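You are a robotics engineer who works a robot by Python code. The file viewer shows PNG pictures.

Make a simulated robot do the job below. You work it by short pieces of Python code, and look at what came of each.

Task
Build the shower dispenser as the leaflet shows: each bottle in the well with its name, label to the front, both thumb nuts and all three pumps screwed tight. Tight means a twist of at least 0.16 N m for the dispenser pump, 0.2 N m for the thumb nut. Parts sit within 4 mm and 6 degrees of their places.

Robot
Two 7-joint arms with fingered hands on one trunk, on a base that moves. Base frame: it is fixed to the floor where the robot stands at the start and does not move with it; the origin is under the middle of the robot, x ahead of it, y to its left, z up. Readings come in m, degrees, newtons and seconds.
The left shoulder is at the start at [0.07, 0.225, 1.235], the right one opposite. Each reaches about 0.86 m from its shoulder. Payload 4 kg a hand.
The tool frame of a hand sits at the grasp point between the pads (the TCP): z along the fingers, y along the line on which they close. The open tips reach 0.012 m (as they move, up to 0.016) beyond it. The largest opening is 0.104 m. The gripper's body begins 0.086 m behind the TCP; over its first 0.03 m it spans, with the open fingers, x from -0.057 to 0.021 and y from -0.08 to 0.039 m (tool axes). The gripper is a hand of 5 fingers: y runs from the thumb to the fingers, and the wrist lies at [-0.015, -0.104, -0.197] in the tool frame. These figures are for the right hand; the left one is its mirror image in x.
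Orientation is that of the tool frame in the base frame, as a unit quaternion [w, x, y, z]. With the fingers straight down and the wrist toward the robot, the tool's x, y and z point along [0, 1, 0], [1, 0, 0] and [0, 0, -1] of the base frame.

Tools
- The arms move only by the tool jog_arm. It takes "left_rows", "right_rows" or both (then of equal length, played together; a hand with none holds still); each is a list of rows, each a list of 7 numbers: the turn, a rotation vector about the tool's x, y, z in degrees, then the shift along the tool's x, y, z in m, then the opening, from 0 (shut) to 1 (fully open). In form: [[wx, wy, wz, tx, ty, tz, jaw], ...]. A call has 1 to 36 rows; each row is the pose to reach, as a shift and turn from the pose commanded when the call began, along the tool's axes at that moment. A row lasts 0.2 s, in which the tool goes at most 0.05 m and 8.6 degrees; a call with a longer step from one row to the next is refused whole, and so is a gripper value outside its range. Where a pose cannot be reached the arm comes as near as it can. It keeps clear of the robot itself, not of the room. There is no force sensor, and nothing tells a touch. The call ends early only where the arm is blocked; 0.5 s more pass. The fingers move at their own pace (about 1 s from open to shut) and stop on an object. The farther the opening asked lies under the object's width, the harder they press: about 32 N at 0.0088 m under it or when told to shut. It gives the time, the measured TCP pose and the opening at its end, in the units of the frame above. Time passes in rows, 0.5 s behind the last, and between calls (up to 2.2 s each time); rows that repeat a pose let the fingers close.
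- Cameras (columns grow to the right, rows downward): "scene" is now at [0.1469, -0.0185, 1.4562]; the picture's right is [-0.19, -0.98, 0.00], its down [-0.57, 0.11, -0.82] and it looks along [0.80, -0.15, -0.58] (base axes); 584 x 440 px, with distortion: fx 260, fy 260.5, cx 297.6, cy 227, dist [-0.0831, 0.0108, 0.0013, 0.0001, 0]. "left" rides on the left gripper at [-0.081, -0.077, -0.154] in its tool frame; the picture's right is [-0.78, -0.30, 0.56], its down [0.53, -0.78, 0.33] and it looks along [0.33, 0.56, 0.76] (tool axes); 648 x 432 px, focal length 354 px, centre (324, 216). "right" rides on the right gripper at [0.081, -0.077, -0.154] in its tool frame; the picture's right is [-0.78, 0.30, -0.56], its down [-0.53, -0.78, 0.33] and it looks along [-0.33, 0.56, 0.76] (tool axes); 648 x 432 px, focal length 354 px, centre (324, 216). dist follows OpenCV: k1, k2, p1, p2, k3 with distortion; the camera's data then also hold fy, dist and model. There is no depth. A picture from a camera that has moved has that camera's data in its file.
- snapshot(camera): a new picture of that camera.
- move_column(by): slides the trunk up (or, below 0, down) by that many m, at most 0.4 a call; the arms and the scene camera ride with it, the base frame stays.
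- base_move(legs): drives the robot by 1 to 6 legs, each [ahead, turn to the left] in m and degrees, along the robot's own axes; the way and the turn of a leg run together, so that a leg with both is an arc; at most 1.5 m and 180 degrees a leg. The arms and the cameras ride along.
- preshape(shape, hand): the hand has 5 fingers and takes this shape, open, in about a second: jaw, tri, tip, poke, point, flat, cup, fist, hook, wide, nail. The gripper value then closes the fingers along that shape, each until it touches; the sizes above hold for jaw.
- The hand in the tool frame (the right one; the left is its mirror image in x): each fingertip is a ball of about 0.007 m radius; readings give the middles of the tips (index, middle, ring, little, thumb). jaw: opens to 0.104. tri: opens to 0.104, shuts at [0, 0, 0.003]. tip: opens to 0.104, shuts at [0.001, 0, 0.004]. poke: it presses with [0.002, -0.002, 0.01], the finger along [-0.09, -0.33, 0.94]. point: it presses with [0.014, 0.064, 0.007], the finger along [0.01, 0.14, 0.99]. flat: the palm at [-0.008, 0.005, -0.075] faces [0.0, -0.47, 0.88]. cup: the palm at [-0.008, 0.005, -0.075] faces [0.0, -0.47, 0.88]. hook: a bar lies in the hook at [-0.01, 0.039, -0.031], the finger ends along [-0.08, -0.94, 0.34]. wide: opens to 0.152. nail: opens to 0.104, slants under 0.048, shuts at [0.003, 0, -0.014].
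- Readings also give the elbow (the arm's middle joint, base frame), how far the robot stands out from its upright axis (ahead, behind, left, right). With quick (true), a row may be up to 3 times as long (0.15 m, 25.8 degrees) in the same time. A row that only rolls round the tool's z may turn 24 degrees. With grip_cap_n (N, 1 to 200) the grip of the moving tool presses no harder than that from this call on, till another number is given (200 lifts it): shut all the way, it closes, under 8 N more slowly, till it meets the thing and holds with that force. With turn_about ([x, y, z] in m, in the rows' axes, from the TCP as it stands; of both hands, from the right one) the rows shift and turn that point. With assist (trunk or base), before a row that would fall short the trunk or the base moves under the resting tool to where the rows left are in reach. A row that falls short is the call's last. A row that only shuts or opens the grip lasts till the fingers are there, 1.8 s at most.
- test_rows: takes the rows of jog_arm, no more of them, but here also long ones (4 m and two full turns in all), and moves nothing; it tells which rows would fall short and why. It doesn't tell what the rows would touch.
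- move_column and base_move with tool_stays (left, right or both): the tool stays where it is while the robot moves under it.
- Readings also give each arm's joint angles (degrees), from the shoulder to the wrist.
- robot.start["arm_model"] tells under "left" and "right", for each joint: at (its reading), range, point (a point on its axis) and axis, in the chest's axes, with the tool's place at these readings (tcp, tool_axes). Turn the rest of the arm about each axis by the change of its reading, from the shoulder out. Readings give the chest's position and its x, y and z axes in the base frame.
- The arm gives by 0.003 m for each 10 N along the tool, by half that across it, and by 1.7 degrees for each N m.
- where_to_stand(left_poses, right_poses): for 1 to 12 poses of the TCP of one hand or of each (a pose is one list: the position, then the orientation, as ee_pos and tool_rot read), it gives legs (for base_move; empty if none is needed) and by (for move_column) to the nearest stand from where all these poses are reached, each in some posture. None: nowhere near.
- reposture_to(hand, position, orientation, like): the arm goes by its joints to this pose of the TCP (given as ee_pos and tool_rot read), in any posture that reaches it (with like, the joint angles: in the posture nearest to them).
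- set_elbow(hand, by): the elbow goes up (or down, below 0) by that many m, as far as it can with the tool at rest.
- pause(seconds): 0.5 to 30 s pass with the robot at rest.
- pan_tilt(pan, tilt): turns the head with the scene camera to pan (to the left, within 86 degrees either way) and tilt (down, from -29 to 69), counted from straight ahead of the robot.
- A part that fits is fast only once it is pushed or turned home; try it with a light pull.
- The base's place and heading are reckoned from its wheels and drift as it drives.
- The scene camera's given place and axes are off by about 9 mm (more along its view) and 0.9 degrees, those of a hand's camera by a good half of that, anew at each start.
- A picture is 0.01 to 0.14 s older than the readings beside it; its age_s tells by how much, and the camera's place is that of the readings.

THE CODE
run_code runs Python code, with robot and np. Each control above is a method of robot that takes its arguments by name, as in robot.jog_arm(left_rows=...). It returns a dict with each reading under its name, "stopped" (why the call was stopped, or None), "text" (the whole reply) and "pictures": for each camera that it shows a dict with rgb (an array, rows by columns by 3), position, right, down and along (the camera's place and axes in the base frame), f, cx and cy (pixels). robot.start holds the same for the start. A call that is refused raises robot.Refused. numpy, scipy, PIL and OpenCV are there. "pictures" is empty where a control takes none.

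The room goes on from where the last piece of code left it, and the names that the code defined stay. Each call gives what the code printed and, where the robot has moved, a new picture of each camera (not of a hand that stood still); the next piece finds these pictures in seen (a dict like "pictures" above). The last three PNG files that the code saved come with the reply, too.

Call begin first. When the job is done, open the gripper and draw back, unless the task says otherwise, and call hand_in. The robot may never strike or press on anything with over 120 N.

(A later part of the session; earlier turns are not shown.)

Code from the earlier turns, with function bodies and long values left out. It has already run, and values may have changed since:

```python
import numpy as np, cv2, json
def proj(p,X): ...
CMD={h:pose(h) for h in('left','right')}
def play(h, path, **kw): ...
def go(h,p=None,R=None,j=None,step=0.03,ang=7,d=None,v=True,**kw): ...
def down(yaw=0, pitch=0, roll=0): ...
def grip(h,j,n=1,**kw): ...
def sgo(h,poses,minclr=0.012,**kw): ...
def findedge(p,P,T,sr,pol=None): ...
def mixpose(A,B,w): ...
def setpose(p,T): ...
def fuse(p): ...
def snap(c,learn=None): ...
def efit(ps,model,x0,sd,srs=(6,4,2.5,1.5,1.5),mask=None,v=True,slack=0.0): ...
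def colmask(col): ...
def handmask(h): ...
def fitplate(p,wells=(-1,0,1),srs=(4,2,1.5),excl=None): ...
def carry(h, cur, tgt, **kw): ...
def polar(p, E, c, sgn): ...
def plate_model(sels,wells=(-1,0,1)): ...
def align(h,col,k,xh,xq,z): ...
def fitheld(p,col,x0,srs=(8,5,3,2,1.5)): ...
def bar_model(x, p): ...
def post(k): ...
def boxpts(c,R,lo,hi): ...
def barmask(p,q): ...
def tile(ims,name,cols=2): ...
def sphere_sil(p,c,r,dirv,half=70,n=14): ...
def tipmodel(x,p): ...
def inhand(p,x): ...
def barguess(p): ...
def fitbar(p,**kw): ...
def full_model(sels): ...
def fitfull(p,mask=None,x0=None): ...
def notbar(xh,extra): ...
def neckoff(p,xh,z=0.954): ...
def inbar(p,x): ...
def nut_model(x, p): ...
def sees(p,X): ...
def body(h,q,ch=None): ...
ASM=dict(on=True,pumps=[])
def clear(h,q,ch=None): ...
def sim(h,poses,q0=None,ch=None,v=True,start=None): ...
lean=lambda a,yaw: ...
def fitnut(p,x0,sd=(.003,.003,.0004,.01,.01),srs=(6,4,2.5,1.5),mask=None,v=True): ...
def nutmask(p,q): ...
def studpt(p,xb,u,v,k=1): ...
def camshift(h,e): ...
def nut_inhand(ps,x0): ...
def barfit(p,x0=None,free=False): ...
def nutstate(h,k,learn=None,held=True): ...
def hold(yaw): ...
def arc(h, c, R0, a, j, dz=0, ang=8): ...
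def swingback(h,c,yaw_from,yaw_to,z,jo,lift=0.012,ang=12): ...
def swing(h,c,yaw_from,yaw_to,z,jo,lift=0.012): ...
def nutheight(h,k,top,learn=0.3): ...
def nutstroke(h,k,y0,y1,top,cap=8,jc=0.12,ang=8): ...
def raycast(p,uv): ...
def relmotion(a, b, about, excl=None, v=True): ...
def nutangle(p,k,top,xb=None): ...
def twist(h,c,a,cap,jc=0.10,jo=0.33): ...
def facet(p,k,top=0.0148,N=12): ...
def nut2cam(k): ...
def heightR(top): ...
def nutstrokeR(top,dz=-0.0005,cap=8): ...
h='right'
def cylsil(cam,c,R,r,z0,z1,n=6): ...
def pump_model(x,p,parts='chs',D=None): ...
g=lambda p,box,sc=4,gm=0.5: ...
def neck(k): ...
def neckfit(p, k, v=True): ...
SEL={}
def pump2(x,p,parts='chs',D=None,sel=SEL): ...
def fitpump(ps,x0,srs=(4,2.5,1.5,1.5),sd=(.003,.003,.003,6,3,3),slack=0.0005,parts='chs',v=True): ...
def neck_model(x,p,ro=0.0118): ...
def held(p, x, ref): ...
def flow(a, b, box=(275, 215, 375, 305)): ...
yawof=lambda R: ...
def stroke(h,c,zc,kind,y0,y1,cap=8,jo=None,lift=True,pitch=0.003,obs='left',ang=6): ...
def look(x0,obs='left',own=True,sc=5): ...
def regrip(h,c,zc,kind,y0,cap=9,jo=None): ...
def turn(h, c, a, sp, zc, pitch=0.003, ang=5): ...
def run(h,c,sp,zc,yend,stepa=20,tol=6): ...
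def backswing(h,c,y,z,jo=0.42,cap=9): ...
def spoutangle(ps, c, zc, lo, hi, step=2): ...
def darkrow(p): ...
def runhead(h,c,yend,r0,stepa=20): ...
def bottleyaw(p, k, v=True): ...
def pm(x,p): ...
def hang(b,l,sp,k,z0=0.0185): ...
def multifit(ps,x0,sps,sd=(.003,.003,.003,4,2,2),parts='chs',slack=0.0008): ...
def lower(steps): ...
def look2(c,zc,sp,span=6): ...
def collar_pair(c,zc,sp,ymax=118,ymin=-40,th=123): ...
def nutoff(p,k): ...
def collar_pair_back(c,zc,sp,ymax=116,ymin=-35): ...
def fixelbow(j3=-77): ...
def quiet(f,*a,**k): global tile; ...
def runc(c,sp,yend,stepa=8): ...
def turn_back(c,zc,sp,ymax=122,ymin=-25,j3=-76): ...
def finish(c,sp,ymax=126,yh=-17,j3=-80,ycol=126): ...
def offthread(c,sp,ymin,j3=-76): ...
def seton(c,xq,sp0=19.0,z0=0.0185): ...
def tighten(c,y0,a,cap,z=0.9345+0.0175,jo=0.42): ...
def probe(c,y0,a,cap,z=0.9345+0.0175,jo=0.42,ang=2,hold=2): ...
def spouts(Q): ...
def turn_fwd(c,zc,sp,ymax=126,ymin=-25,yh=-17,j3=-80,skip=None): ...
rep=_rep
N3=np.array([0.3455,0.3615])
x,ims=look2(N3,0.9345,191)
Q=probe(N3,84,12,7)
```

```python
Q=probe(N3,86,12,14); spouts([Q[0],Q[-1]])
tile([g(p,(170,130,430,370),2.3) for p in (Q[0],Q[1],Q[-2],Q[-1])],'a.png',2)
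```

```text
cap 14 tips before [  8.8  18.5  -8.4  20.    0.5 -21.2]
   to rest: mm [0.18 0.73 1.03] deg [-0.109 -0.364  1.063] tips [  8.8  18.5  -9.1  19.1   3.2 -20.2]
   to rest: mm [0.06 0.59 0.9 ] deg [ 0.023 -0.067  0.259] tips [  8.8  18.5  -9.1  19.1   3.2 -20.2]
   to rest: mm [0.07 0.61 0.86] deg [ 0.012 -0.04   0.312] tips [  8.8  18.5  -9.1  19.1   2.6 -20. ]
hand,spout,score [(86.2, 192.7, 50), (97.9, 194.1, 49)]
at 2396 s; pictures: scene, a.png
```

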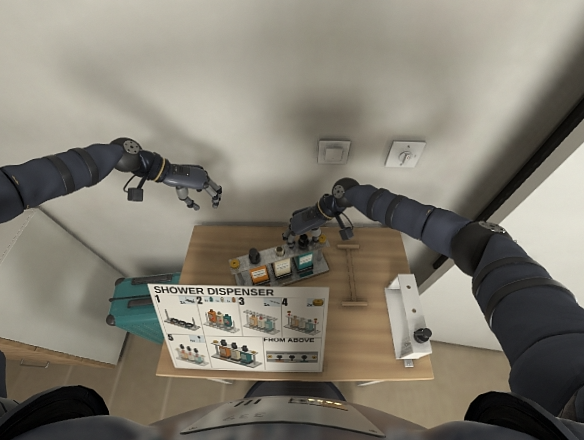

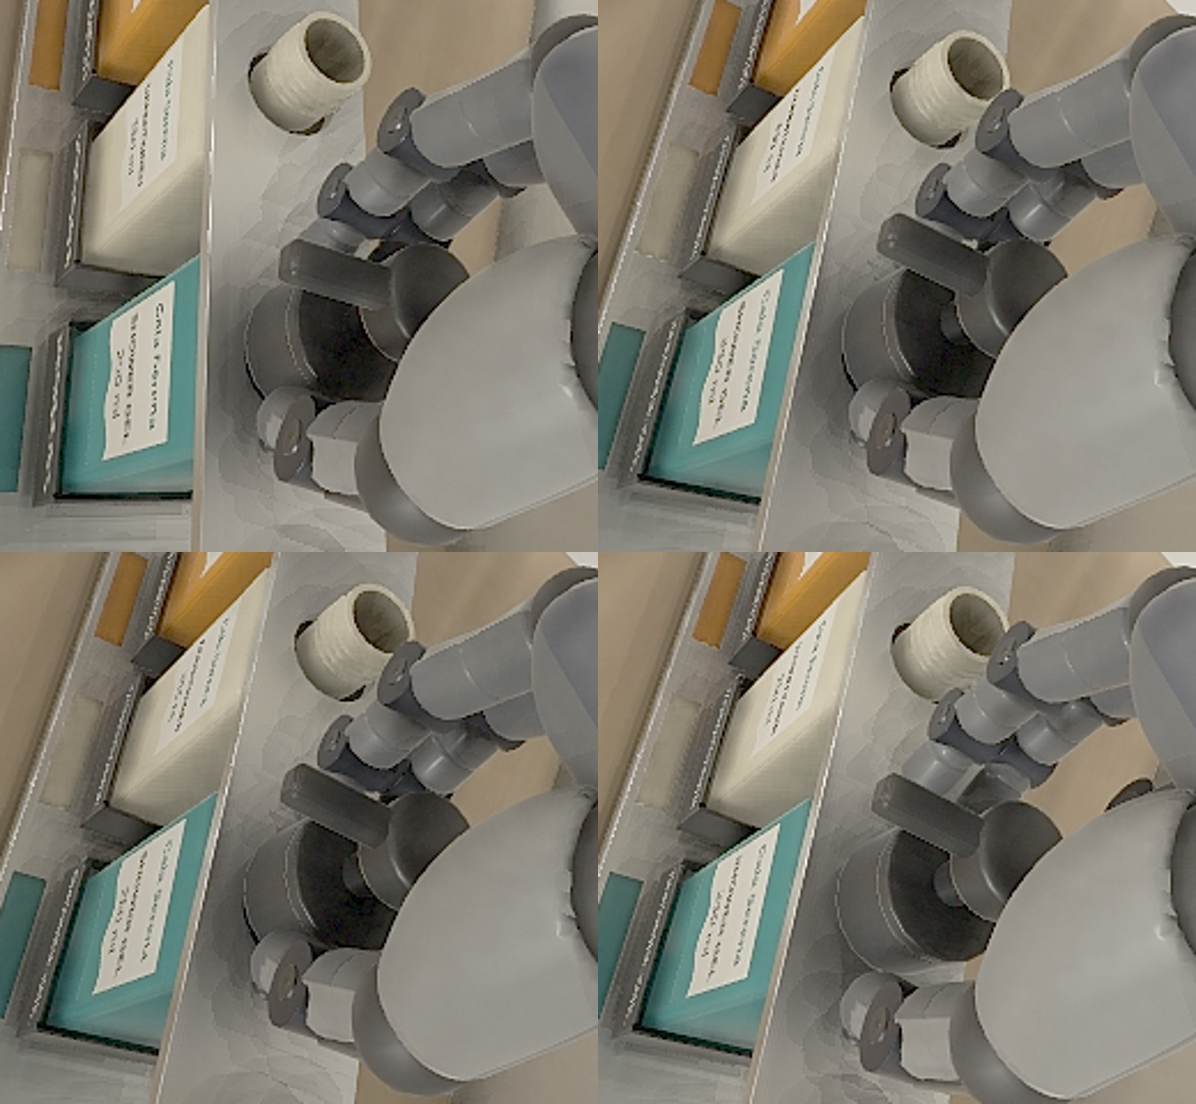

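```python
Q=probe(N3,88,10,22); spouts([Q[0],Q[-1]])
tile([g(p,(170,130,430,370),2.3) for p in (Q[0],Q[1],Q[-2],Q[-1])],'a.png',2)
```

```text
cap 22 tips before [  9.4  17.2 -10.5  18.9   0.  -19.4]
   to rest: mm [-0.04  0.48  1.63] deg [0.044 0.008 0.306] tips [  7.8  17.8 -10.5  18.9   2.8 -19.7]
   to rest: mm [0.1  0.45 1.68] deg [-0.01  -0.014  0.323] tips [  8.   16.6  -9.9  17.4   2.8 -19.7]
   to rest: mm [0.08 0.42 1.62] deg [-0.012 -0.022  0.356] tips [  8.   16.6  -9.9  17.4   1.5 -20.1]
hand,spout,score [(87.8, 193.3, 51), (97.9, 194.1, 48)]
at 2404 s; pictures: scene, a.png
```

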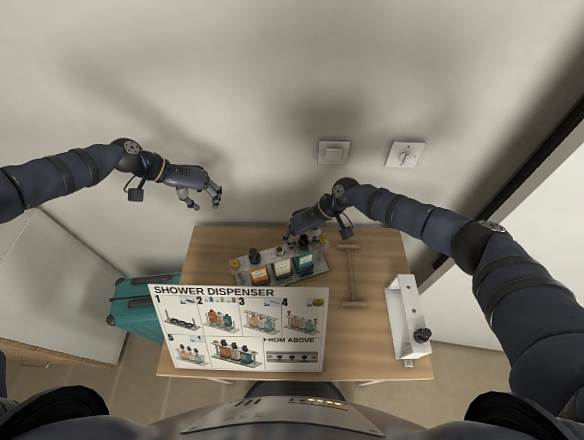

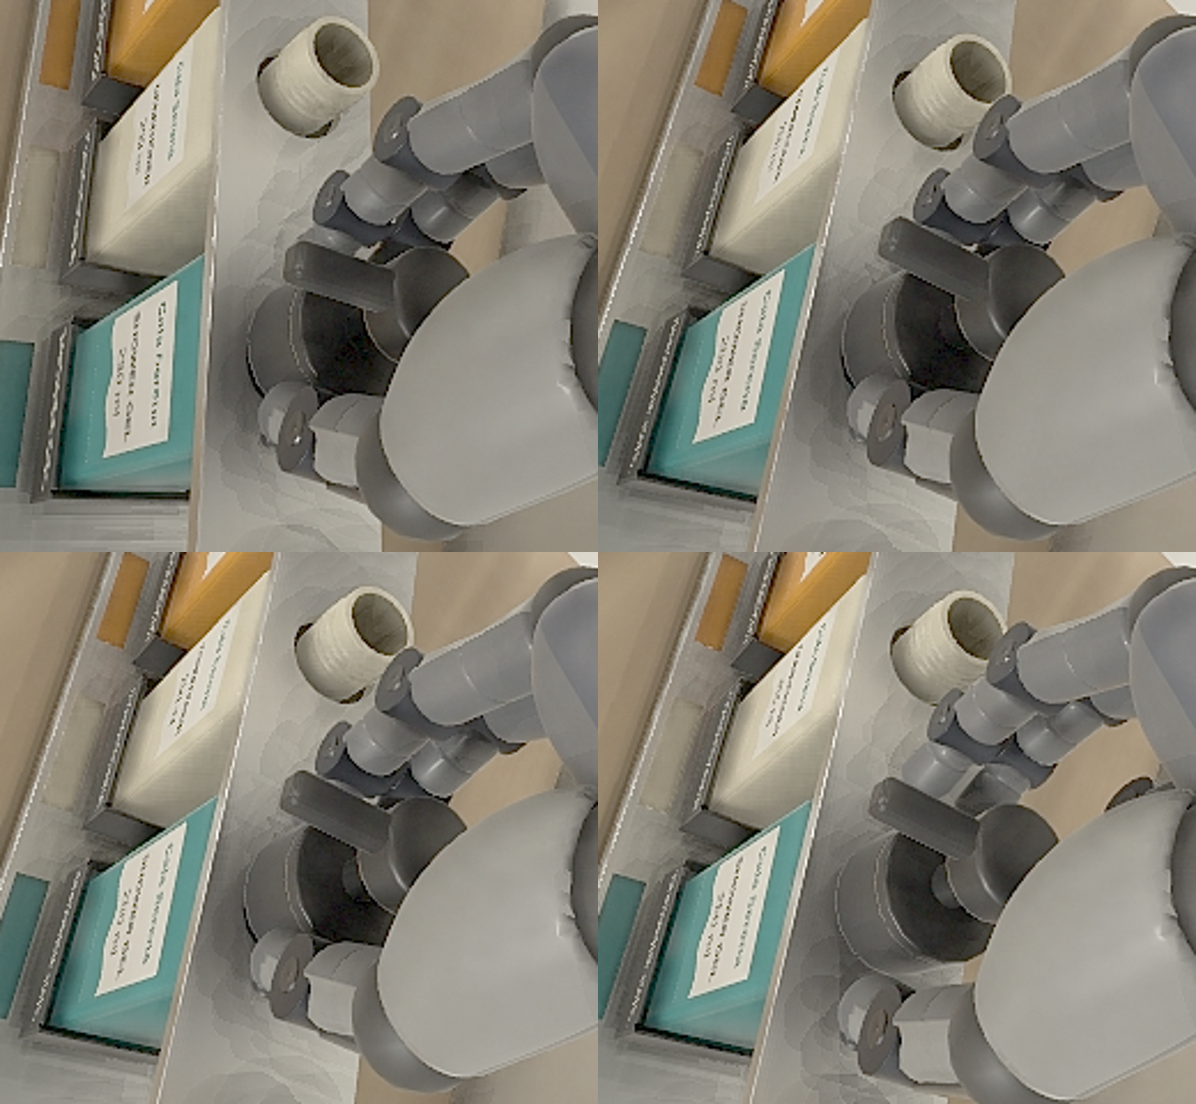

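```python
Q=probe(N3,84,20,22); spouts([Q[0],Q[-1]])
tile([g(p,(170,130,430,370),2.3) for p in (Q[0],Q[1],Q[-2],Q[-1])],'a.png',2)
```

```text
cap 22 tips before [ 10.4  16.9  -9.7  19.3   0.7 -19.4]
   to rest: mm [0.94 0.36 0.59] deg [ 0.086 -0.087  0.027] tips [  9.   16.9  -7.3  20.6  -1.6 -20.3]
   to rest: mm [0.47 0.29 0.82] deg [ 0.015 -0.102 -0.01 ] tips [  9.   16.9  -7.3  20.6  -2.3 -20.6]
   to rest: mm [0.39 0.29 0.71] deg [ 0.034 -0.088 -0.013] tips [  9.   16.9  -7.3  20.6  -2.3 -20.6]
hand,spout,score [(84.0, 191.2, 47), (103.8, 215.1, 48)]
at 2413 s; pictures: scene, right, a.png
```

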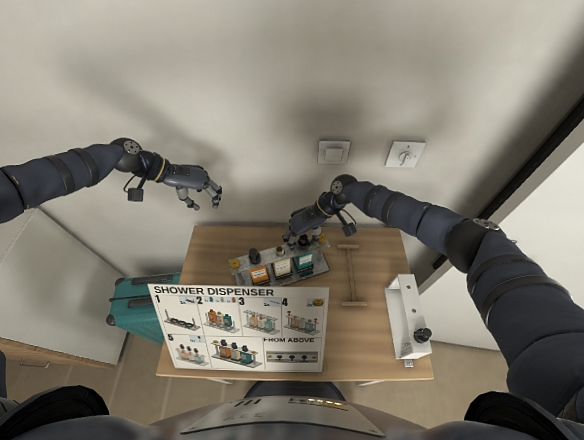

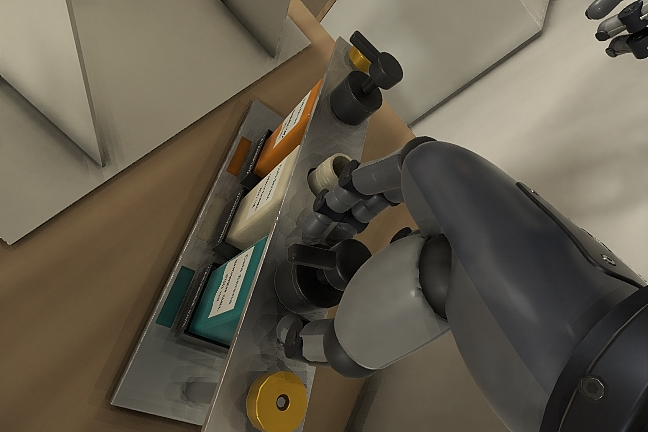

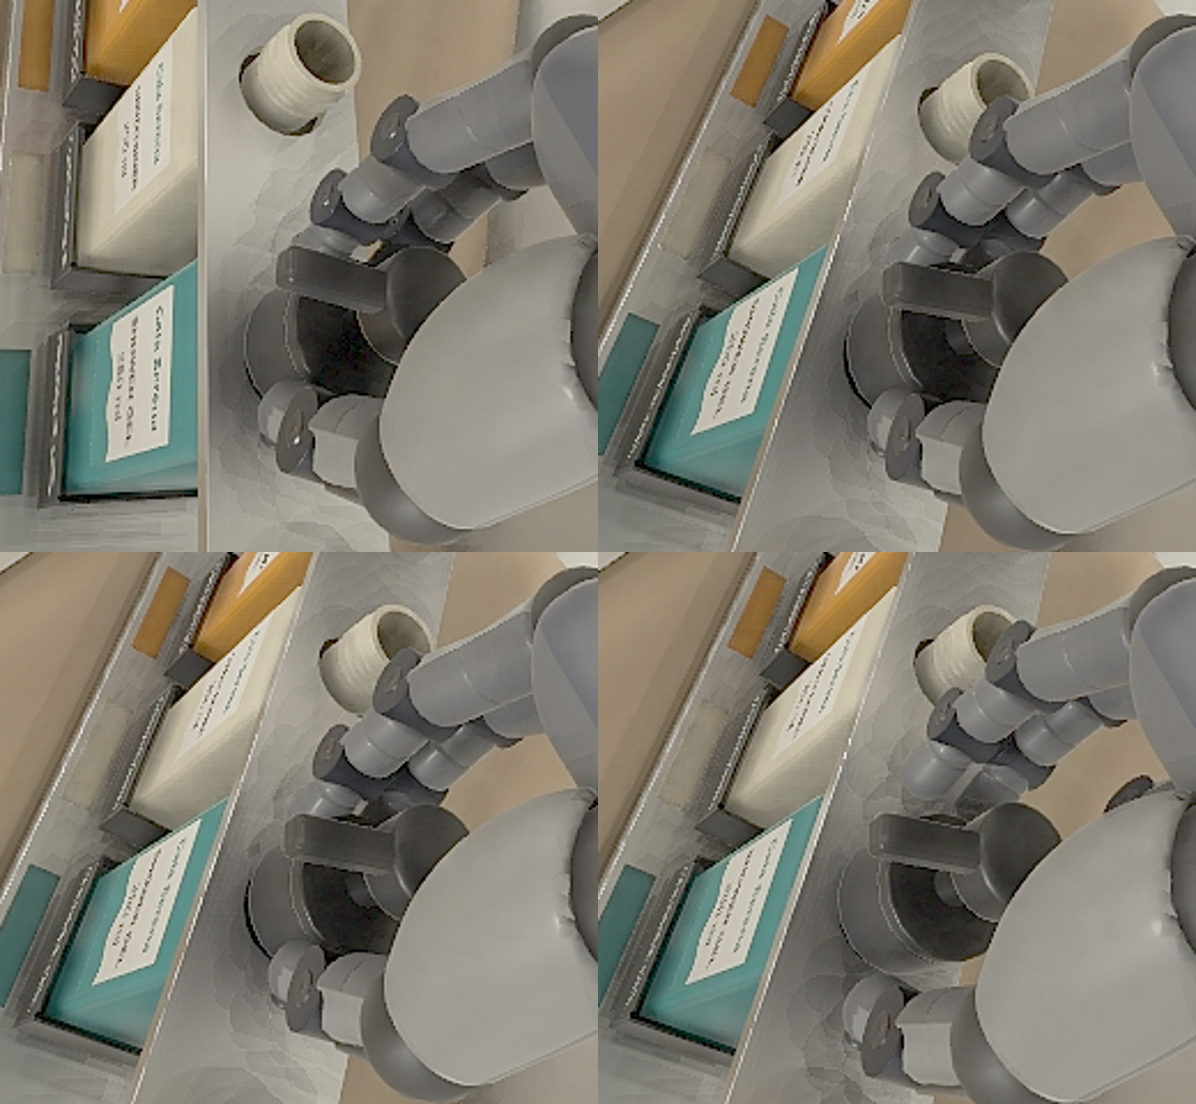

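```python
def sp1(p,lo=70,hi=135):
    y=yawof(p['T'][1]); best=None
    for s_ in np.arange(lo,hi,6):
        SEL.pop(p['id'],None); x=fitpump([p],np.r_[p['T'][0][:2],0.9345,y+s_,0,0],sd=(.002,.002,.0005,3,1,1),srs=(3,2,1.5),v=False)
        P,T=pump2(x,p,'s'); q,n,ok=findedge(p,P,T,1.5); sc=(ok*np.exp(-0.5*((((proj(p,P)-q)*n).sum(1))/0.6)**2)).sum()
        if best is None or sc>best[0]: best=(sc,x[3])
    return round(float(best[1]),1),int(best[0])
def creep(c,y0,cap,n,da=-6,z=0.952,jo=0.42,stop=True):
    grip(h,jo,n=2); yc=yawof(CMD[h][1]); m=max(1,int(np.ceil(abs(y0-yc)/8)))
    pc=lambda y,zz: np.r_[np.array(c[:2])-0.0003*np.array([np.cos(np.radians(y)),np.sin(np.radians(y))]),zz]
    play(h,[(pc(yc+(y0-yc)*i/m,z),down(yc+(y0-yc)*i/m),jo) for i in range(1,m+1)]+[(pc(y0,z),down(y0),jo)]*2)
    grip(h,0.05,n=5,grip_cap_n=cap); P=[snap(h)]; S=[sp1(P[0])[0]]; slips=0
    for i in range(n):
        path=arc(h,c,CMD[h][1],da,0.05,dz=0.003*da/360,ang=3); play(h,path+[path[-1]]); P.append(snap(h)); S.append(sp1(P[-1])[0])
        slips=slips+1 if abs(S[-1]-S[-2])<0.35*abs(da) else 0
        if stop and slips>=2: break
    print('cap',cap,'hand',[round(float(yawof(p['T'][1])),1) for p in P]); print('   spout',S)
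    grip(h,jo,n=5); pe=snap(h); m=relmotion(P[-1],pe,CMD[h][0],v=False); print('   spring back mm',m[:3].round(2),'deg %.2f'%m[5],'spout',sp1(pe))
    return P+[pe]
Q=creep(N3,112,6,14)
tile([g(p,(170,130,430,370),1.6) for p in Q[::2]],'a.png',3)
```

```text
cap 6 hand [111.5, 105.9, 100.0, 93.9, 88.0, 81.9, 75.9, 69.9, 63.9, 57.9, 51.9, 46.1, 40.2]
   spout [212.9, 210.3, 204.8, 198.9, 193.2, 187.3, 181.7, 175.6, 169.8, 163.9, 157.9, 158.0, 157.9]
   spring back mm [ 0.46 -0.38 -0.36] deg -0.42 spout (157.7, 46)
at 2428 s; pictures: scene, right, a.png
```

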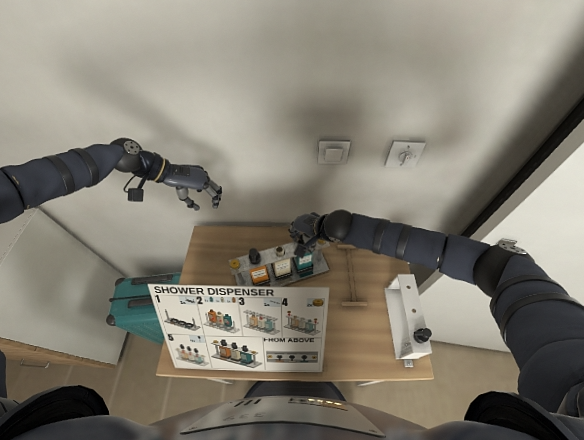

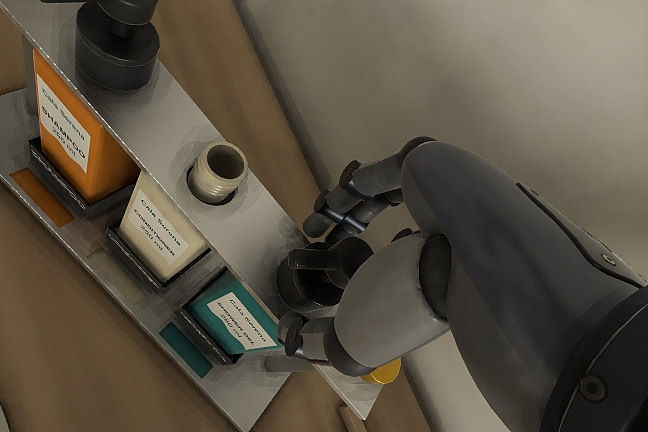

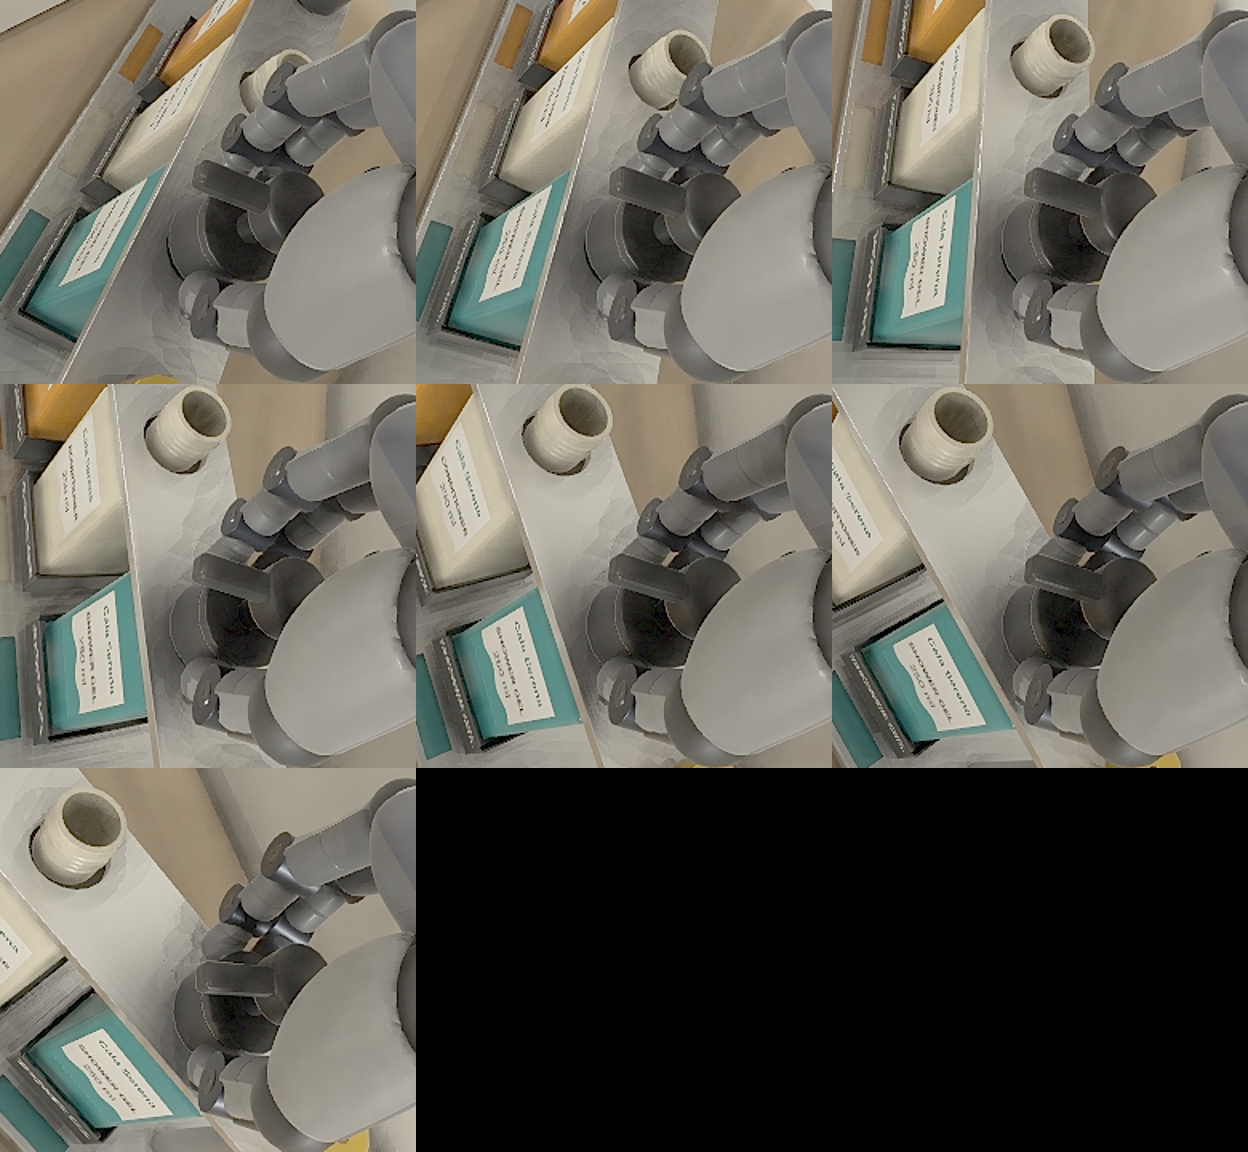

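```python
Q=creep(N3,48,8,4,da=6)
tile([g(p,(170,130,430,370),1.6) for p in Q],'a.png',3)
```

```text
cap 8 hand [47.9, 54.0, 59.8, 65.7]
   spout [157.7, 160.8, 160.7, 161.3]
   spring back mm [0.21 0.07 0.9 ] deg 0.52 spout (160.7, 48)
at 2435 s; pictures: scene, right, a.png
```

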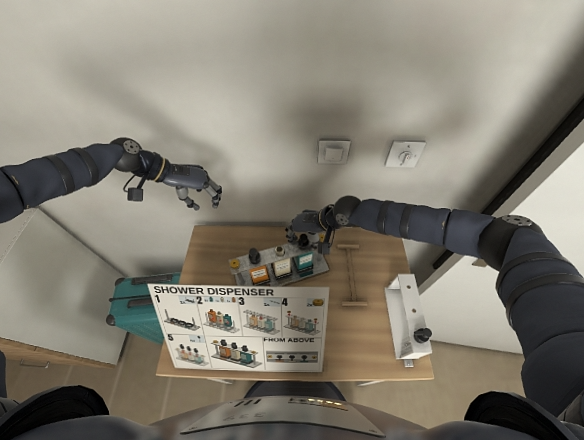

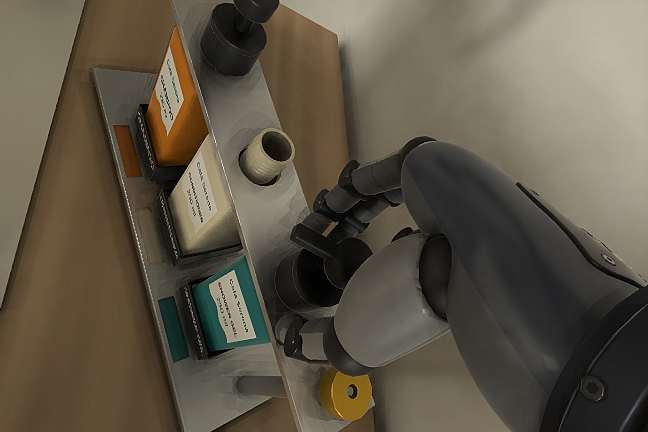

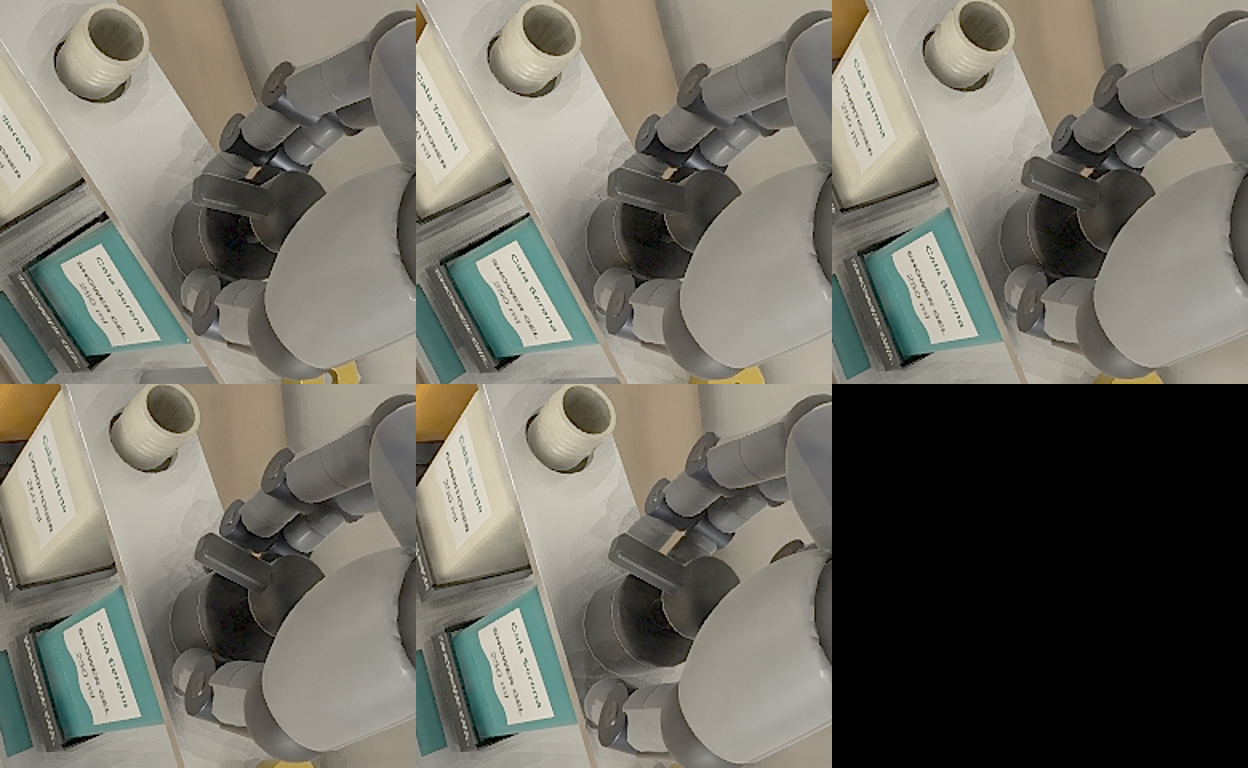

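```python
Q=creep(N3,52,22,5,da=6,stop=False)
tile([g(p,(170,130,430,370),1.6) for p in Q],'a.png',3)
```

```text
cap 22 hand [52.1, 57.7, 63.6, 69.7, 75.7, 81.7]
   spout [158.0, 160.9, 160.5, 178.5, 186.3, 191.6]
   spring back mm [-0.1   0.89  0.85] deg 0.04 spout (191.7, 51)
at 2445 s; pictures: scene, right, a.png
```

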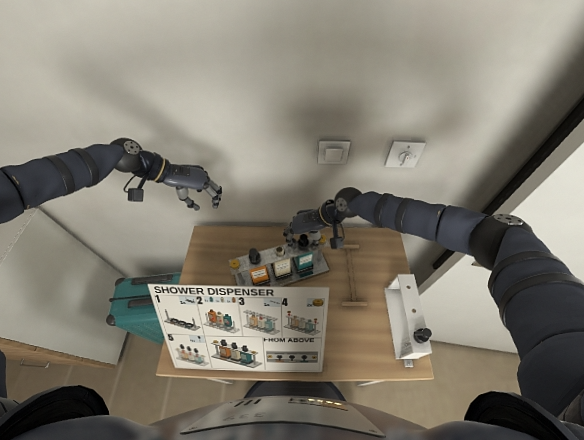

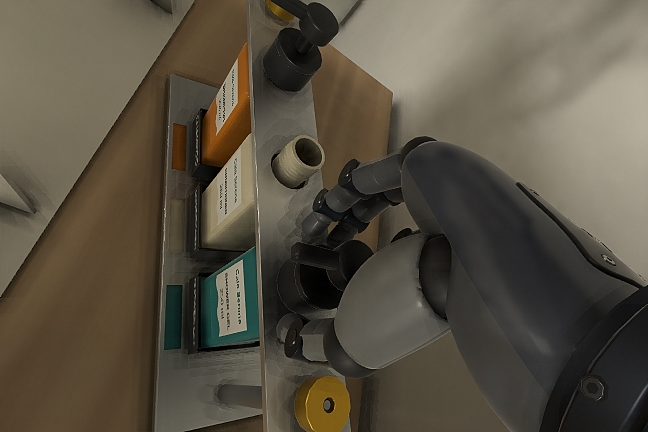

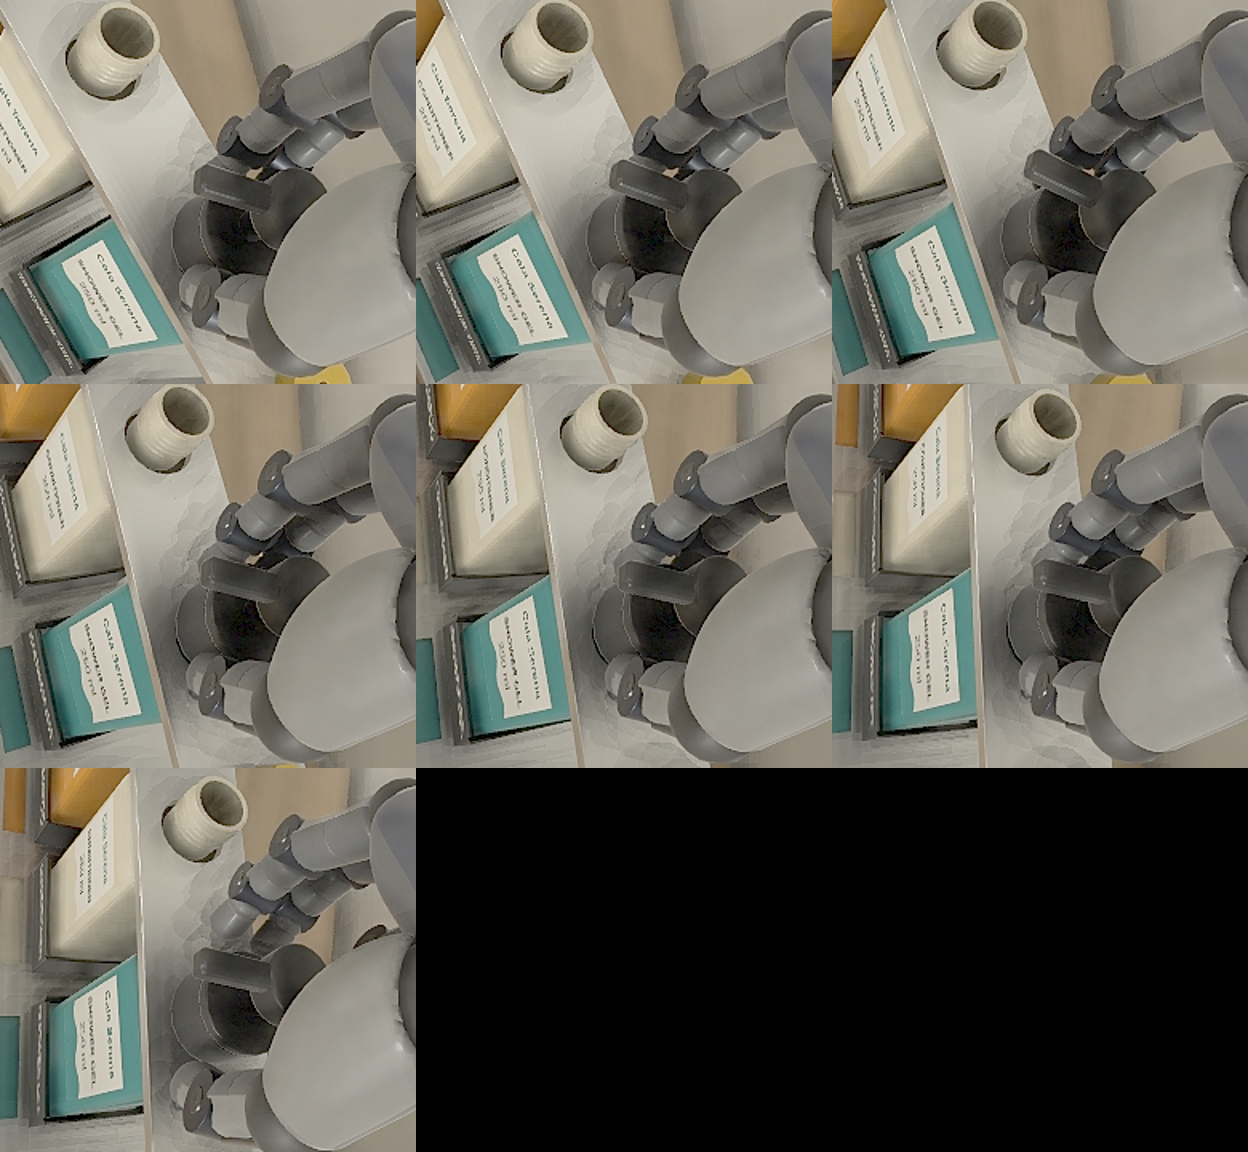

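```python
Q=creep(N3,100,6,1,da=-50,stop=False)
tile([g(p,(170,130,430,370),1.6) for p in Q],'a.png',3)
```

```text
cap 6 hand [100.0, 50.0]
   spout [190.2, 147.1]
   spring back mm [ 0.35  0.08 -0.45] deg -0.33 spout (146.9, 49)
at 2454 s; pictures: scene, right, a.png
```

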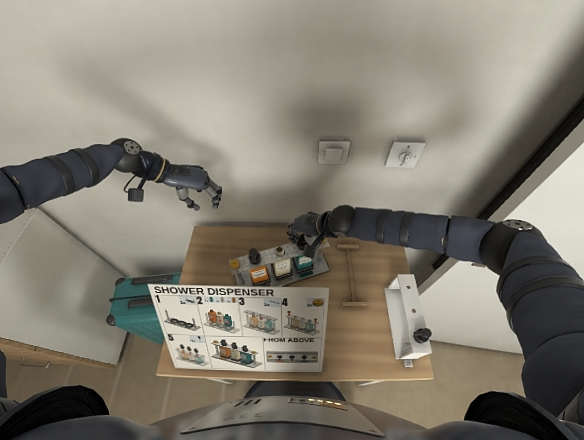

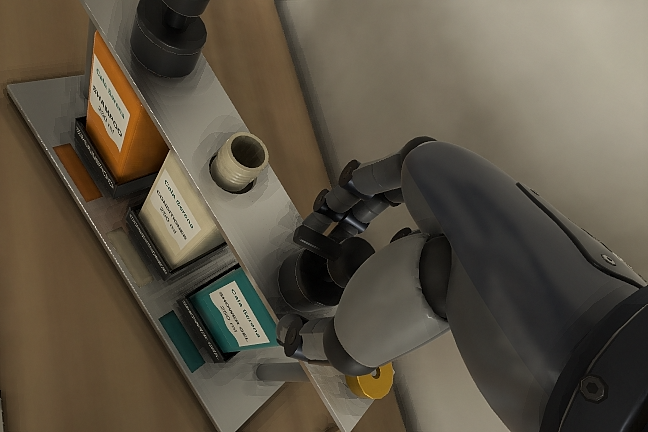

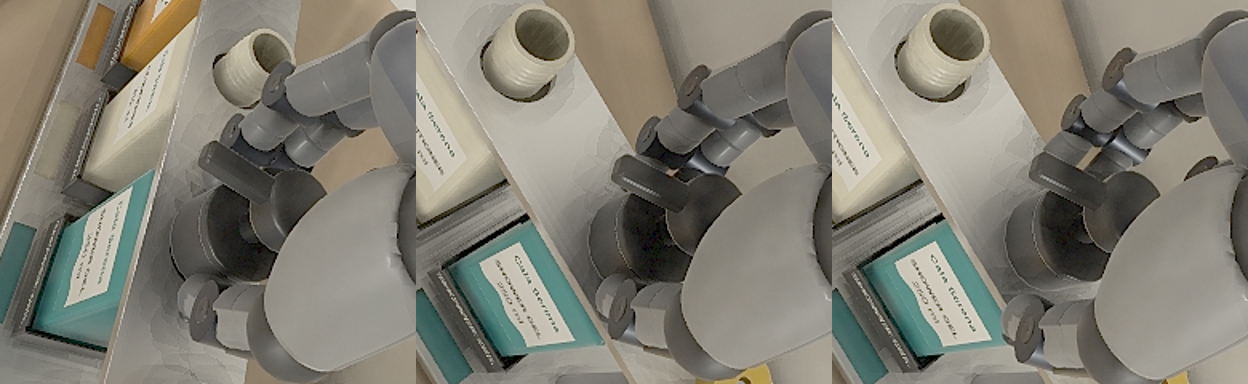

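```python
Q=creep(N3,40,22,7,da=9,stop=False)
tile([g(p,(170,130,430,370),1.6) for p in Q[::2]],'a.png',3)
```

```text
cap 22 hand [39.8, 48.9, 57.9, 66.9, 76.0, 85.0, 93.9, 102.9]
   spout [146.0, 152.6, 163.4, 172.8, 181.9, 190.4, 198.0, 206.4]
   spring back mm [0.45 0.81 1.39] deg 0.49 spout (207.9, 50)
at 2467 s; pictures: scene, right, a.png
```

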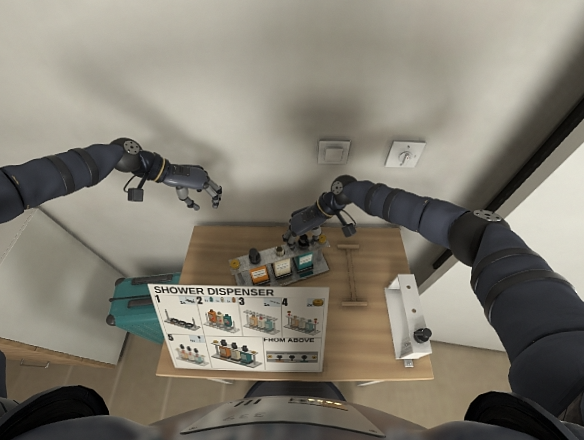

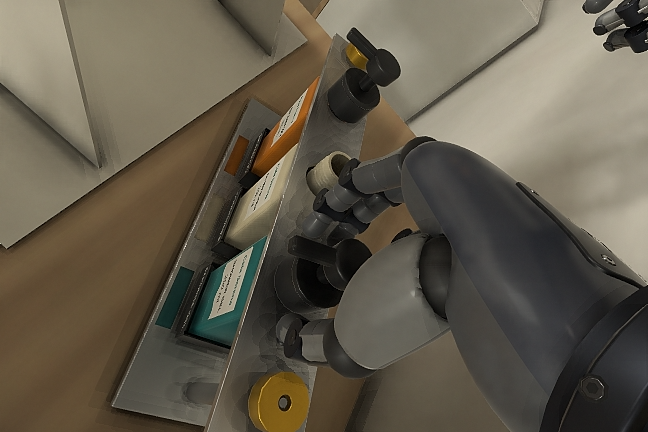

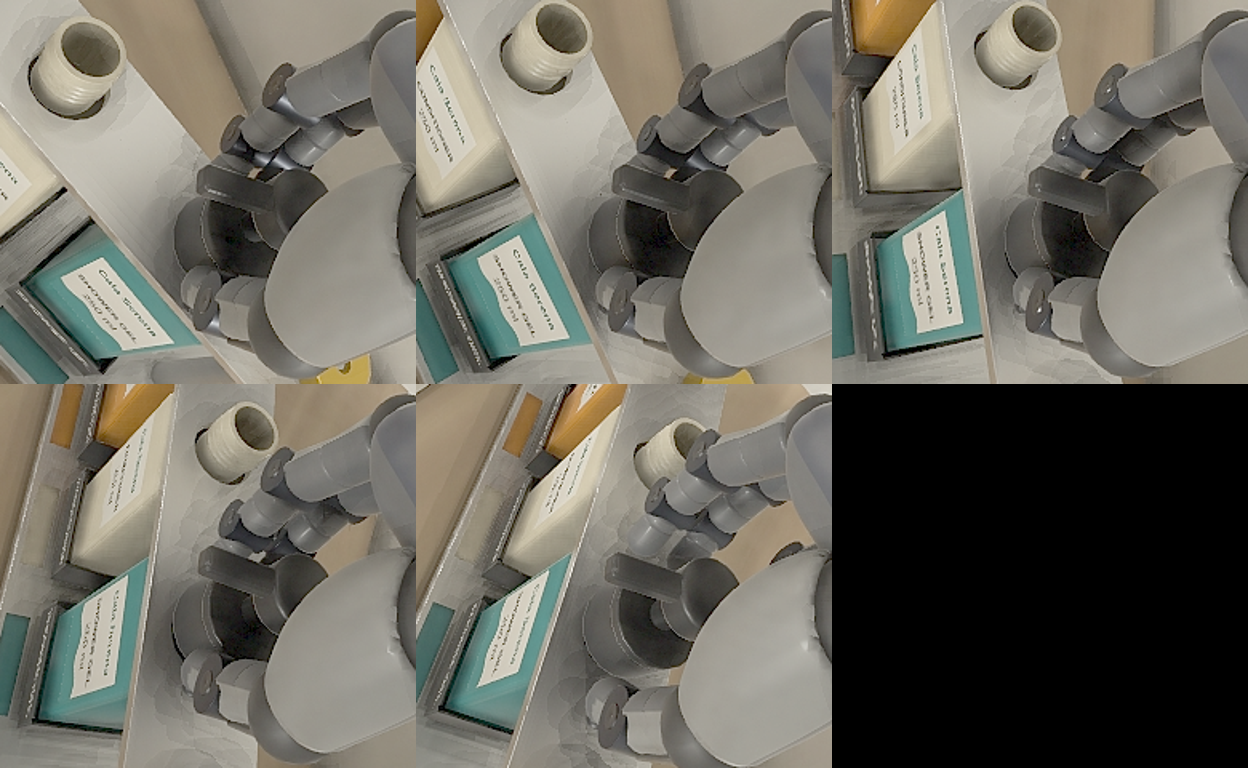

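```python
def creep2(c,y0,cap,n,da=-4,z=0.952,jo=0.42,press=0.0,release=True):
    grip(h,jo,n=2); yc=yawof(CMD[h][1]); m=max(1,int(np.ceil(abs(y0-yc)/8)))
    pc=lambda y,zz: np.r_[np.array(c[:2])-0.0003*np.array([np.cos(np.radians(y)),np.sin(np.radians(y))]),zz]
    play(h,[(pc(yc+(y0-yc)*i/m,z),down(yc+(y0-yc)*i/m),jo) for i in range(1,m+1)]+[(pc(y0,z),down(y0),jo)]*2)
    grip(h,0.05,n=5,grip_cap_n=cap); p0=snap(h)
    if press:
        go(h,d=[0,0,-press],step=0.001,v=False)
    P=[snap(h)]; S=[sp1(P[0])[0]]; slips=0
    if press: print('pressed:',end=' '); relmotion(p0,P[0],CMD[h][0])
    for i in range(n):
        path=arc(h,c,CMD[h][1],da,0.05,dz=0.003*da/360,ang=3); play(h,path+[path[-1]]); P.append(snap(h)); S.append(sp1(P[-1])[0])
        slips=slips+1 if abs(S[-1]-S[-2])<0.35*abs(da) else 0
        if slips>=2: break
    print('cap',cap,'hand',[round(float(yawof(p['T'][1])),1) for p in P]); print('   spout',S)
    if not release: return P
    grip(h,jo,n=5); pe=snap(h); m=relmotion(P[-1],pe,CMD[h][0],v=False); print('   spring back mm',m[:3].round(2),'deg %.2f'%m[5],'spout',sp1(pe))
    return P+[pe]
Q=creep2(N3,110,12,6,z=0.953,press=0.002)
tile([g(p,(170,130,430,370),1.6) for p in Q[::2]],'a.png',3)
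```

```text
pressed: moved mm [ 0.12  0.13 -0.33] deg [-0.06  -0.012 -0.098] n 204 med 0.13
cap 12 hand [109.8, 106.1, 102.0, 97.9, 93.7, 89.8, 85.8]
   spout [207.4, 205.8, 203.5, 196.7, 193.5, 189.3, 185.9]
   spring back mm [ 0.19  0.17 -1.2 ] deg -0.44 spout (185.2, 49)
at 2477 s; pictures: scene, right, a.png
```

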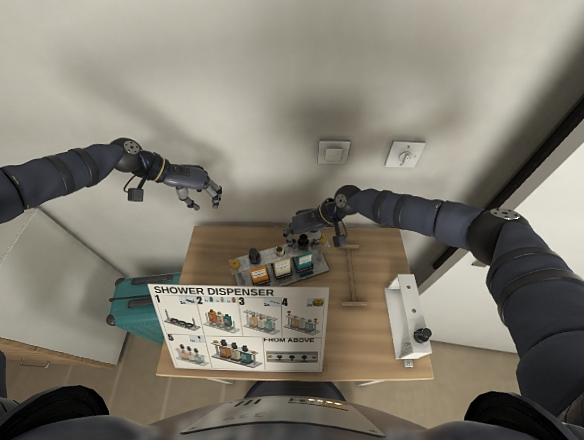

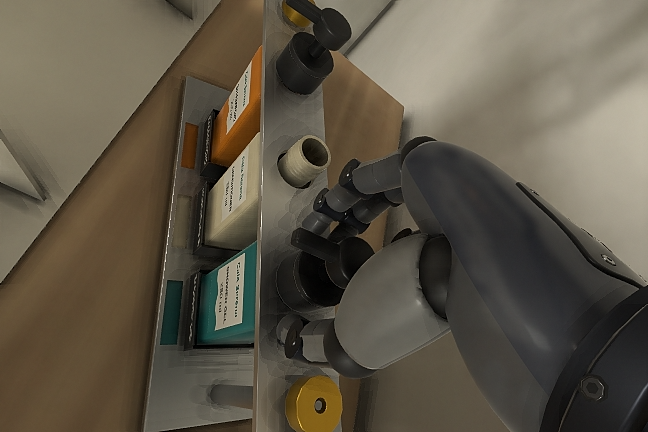

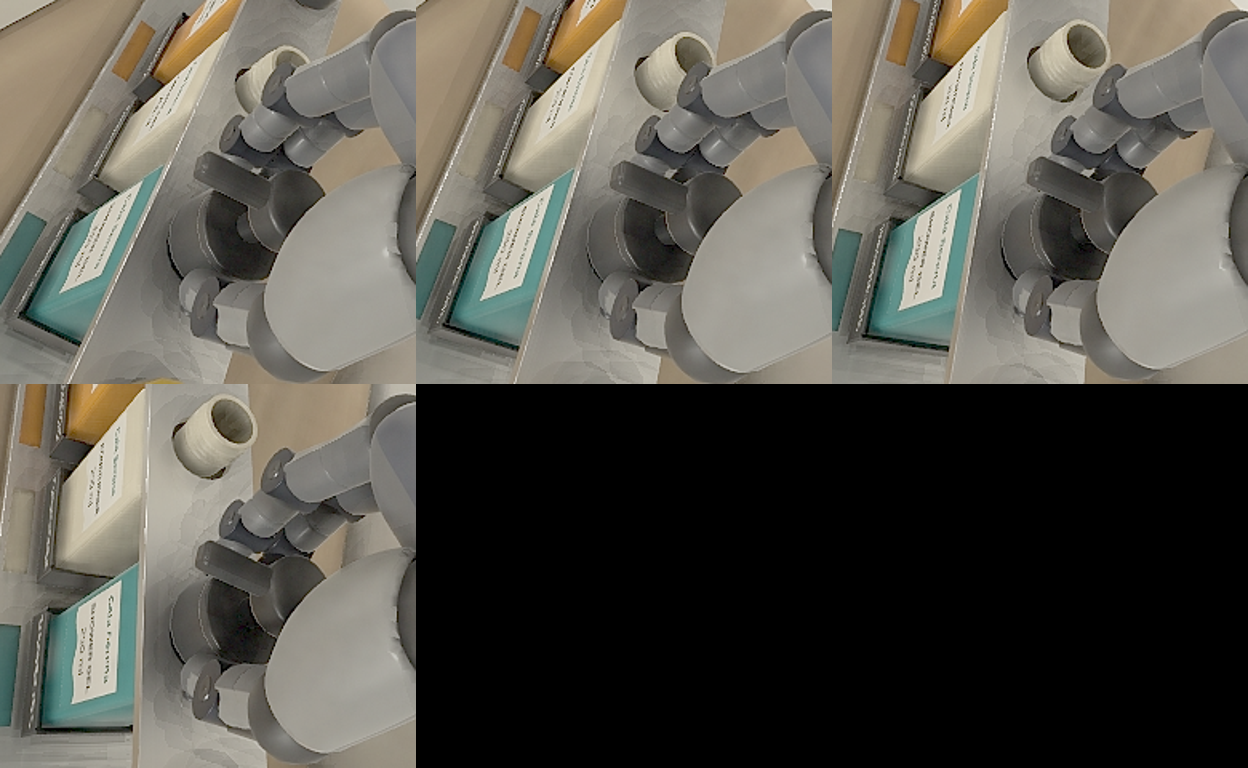

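```python
Q=creep2(N3,92,6,14,da=-7)
tile([g(p,(170,130,430,370),1.6) for p in Q[::2]],'a.png',3)
```

```text
cap 6 hand [91.8, 85.0, 77.8, 70.8, 64.2, 56.9, 49.8, 43.1, 35.9, 29.0, 22.2, 15.2]
   spout [186.1, 182.6, 174.2, 167.5, 153.6, 154.8, 175.3, 141.2, 133.1, 127.9, 128.4, 128.8]
   spring back mm [-0.05 -0.39  0.31] deg -0.89 spout (128.9, 42)
at 2493 s; pictures: scene, right, a.png
```

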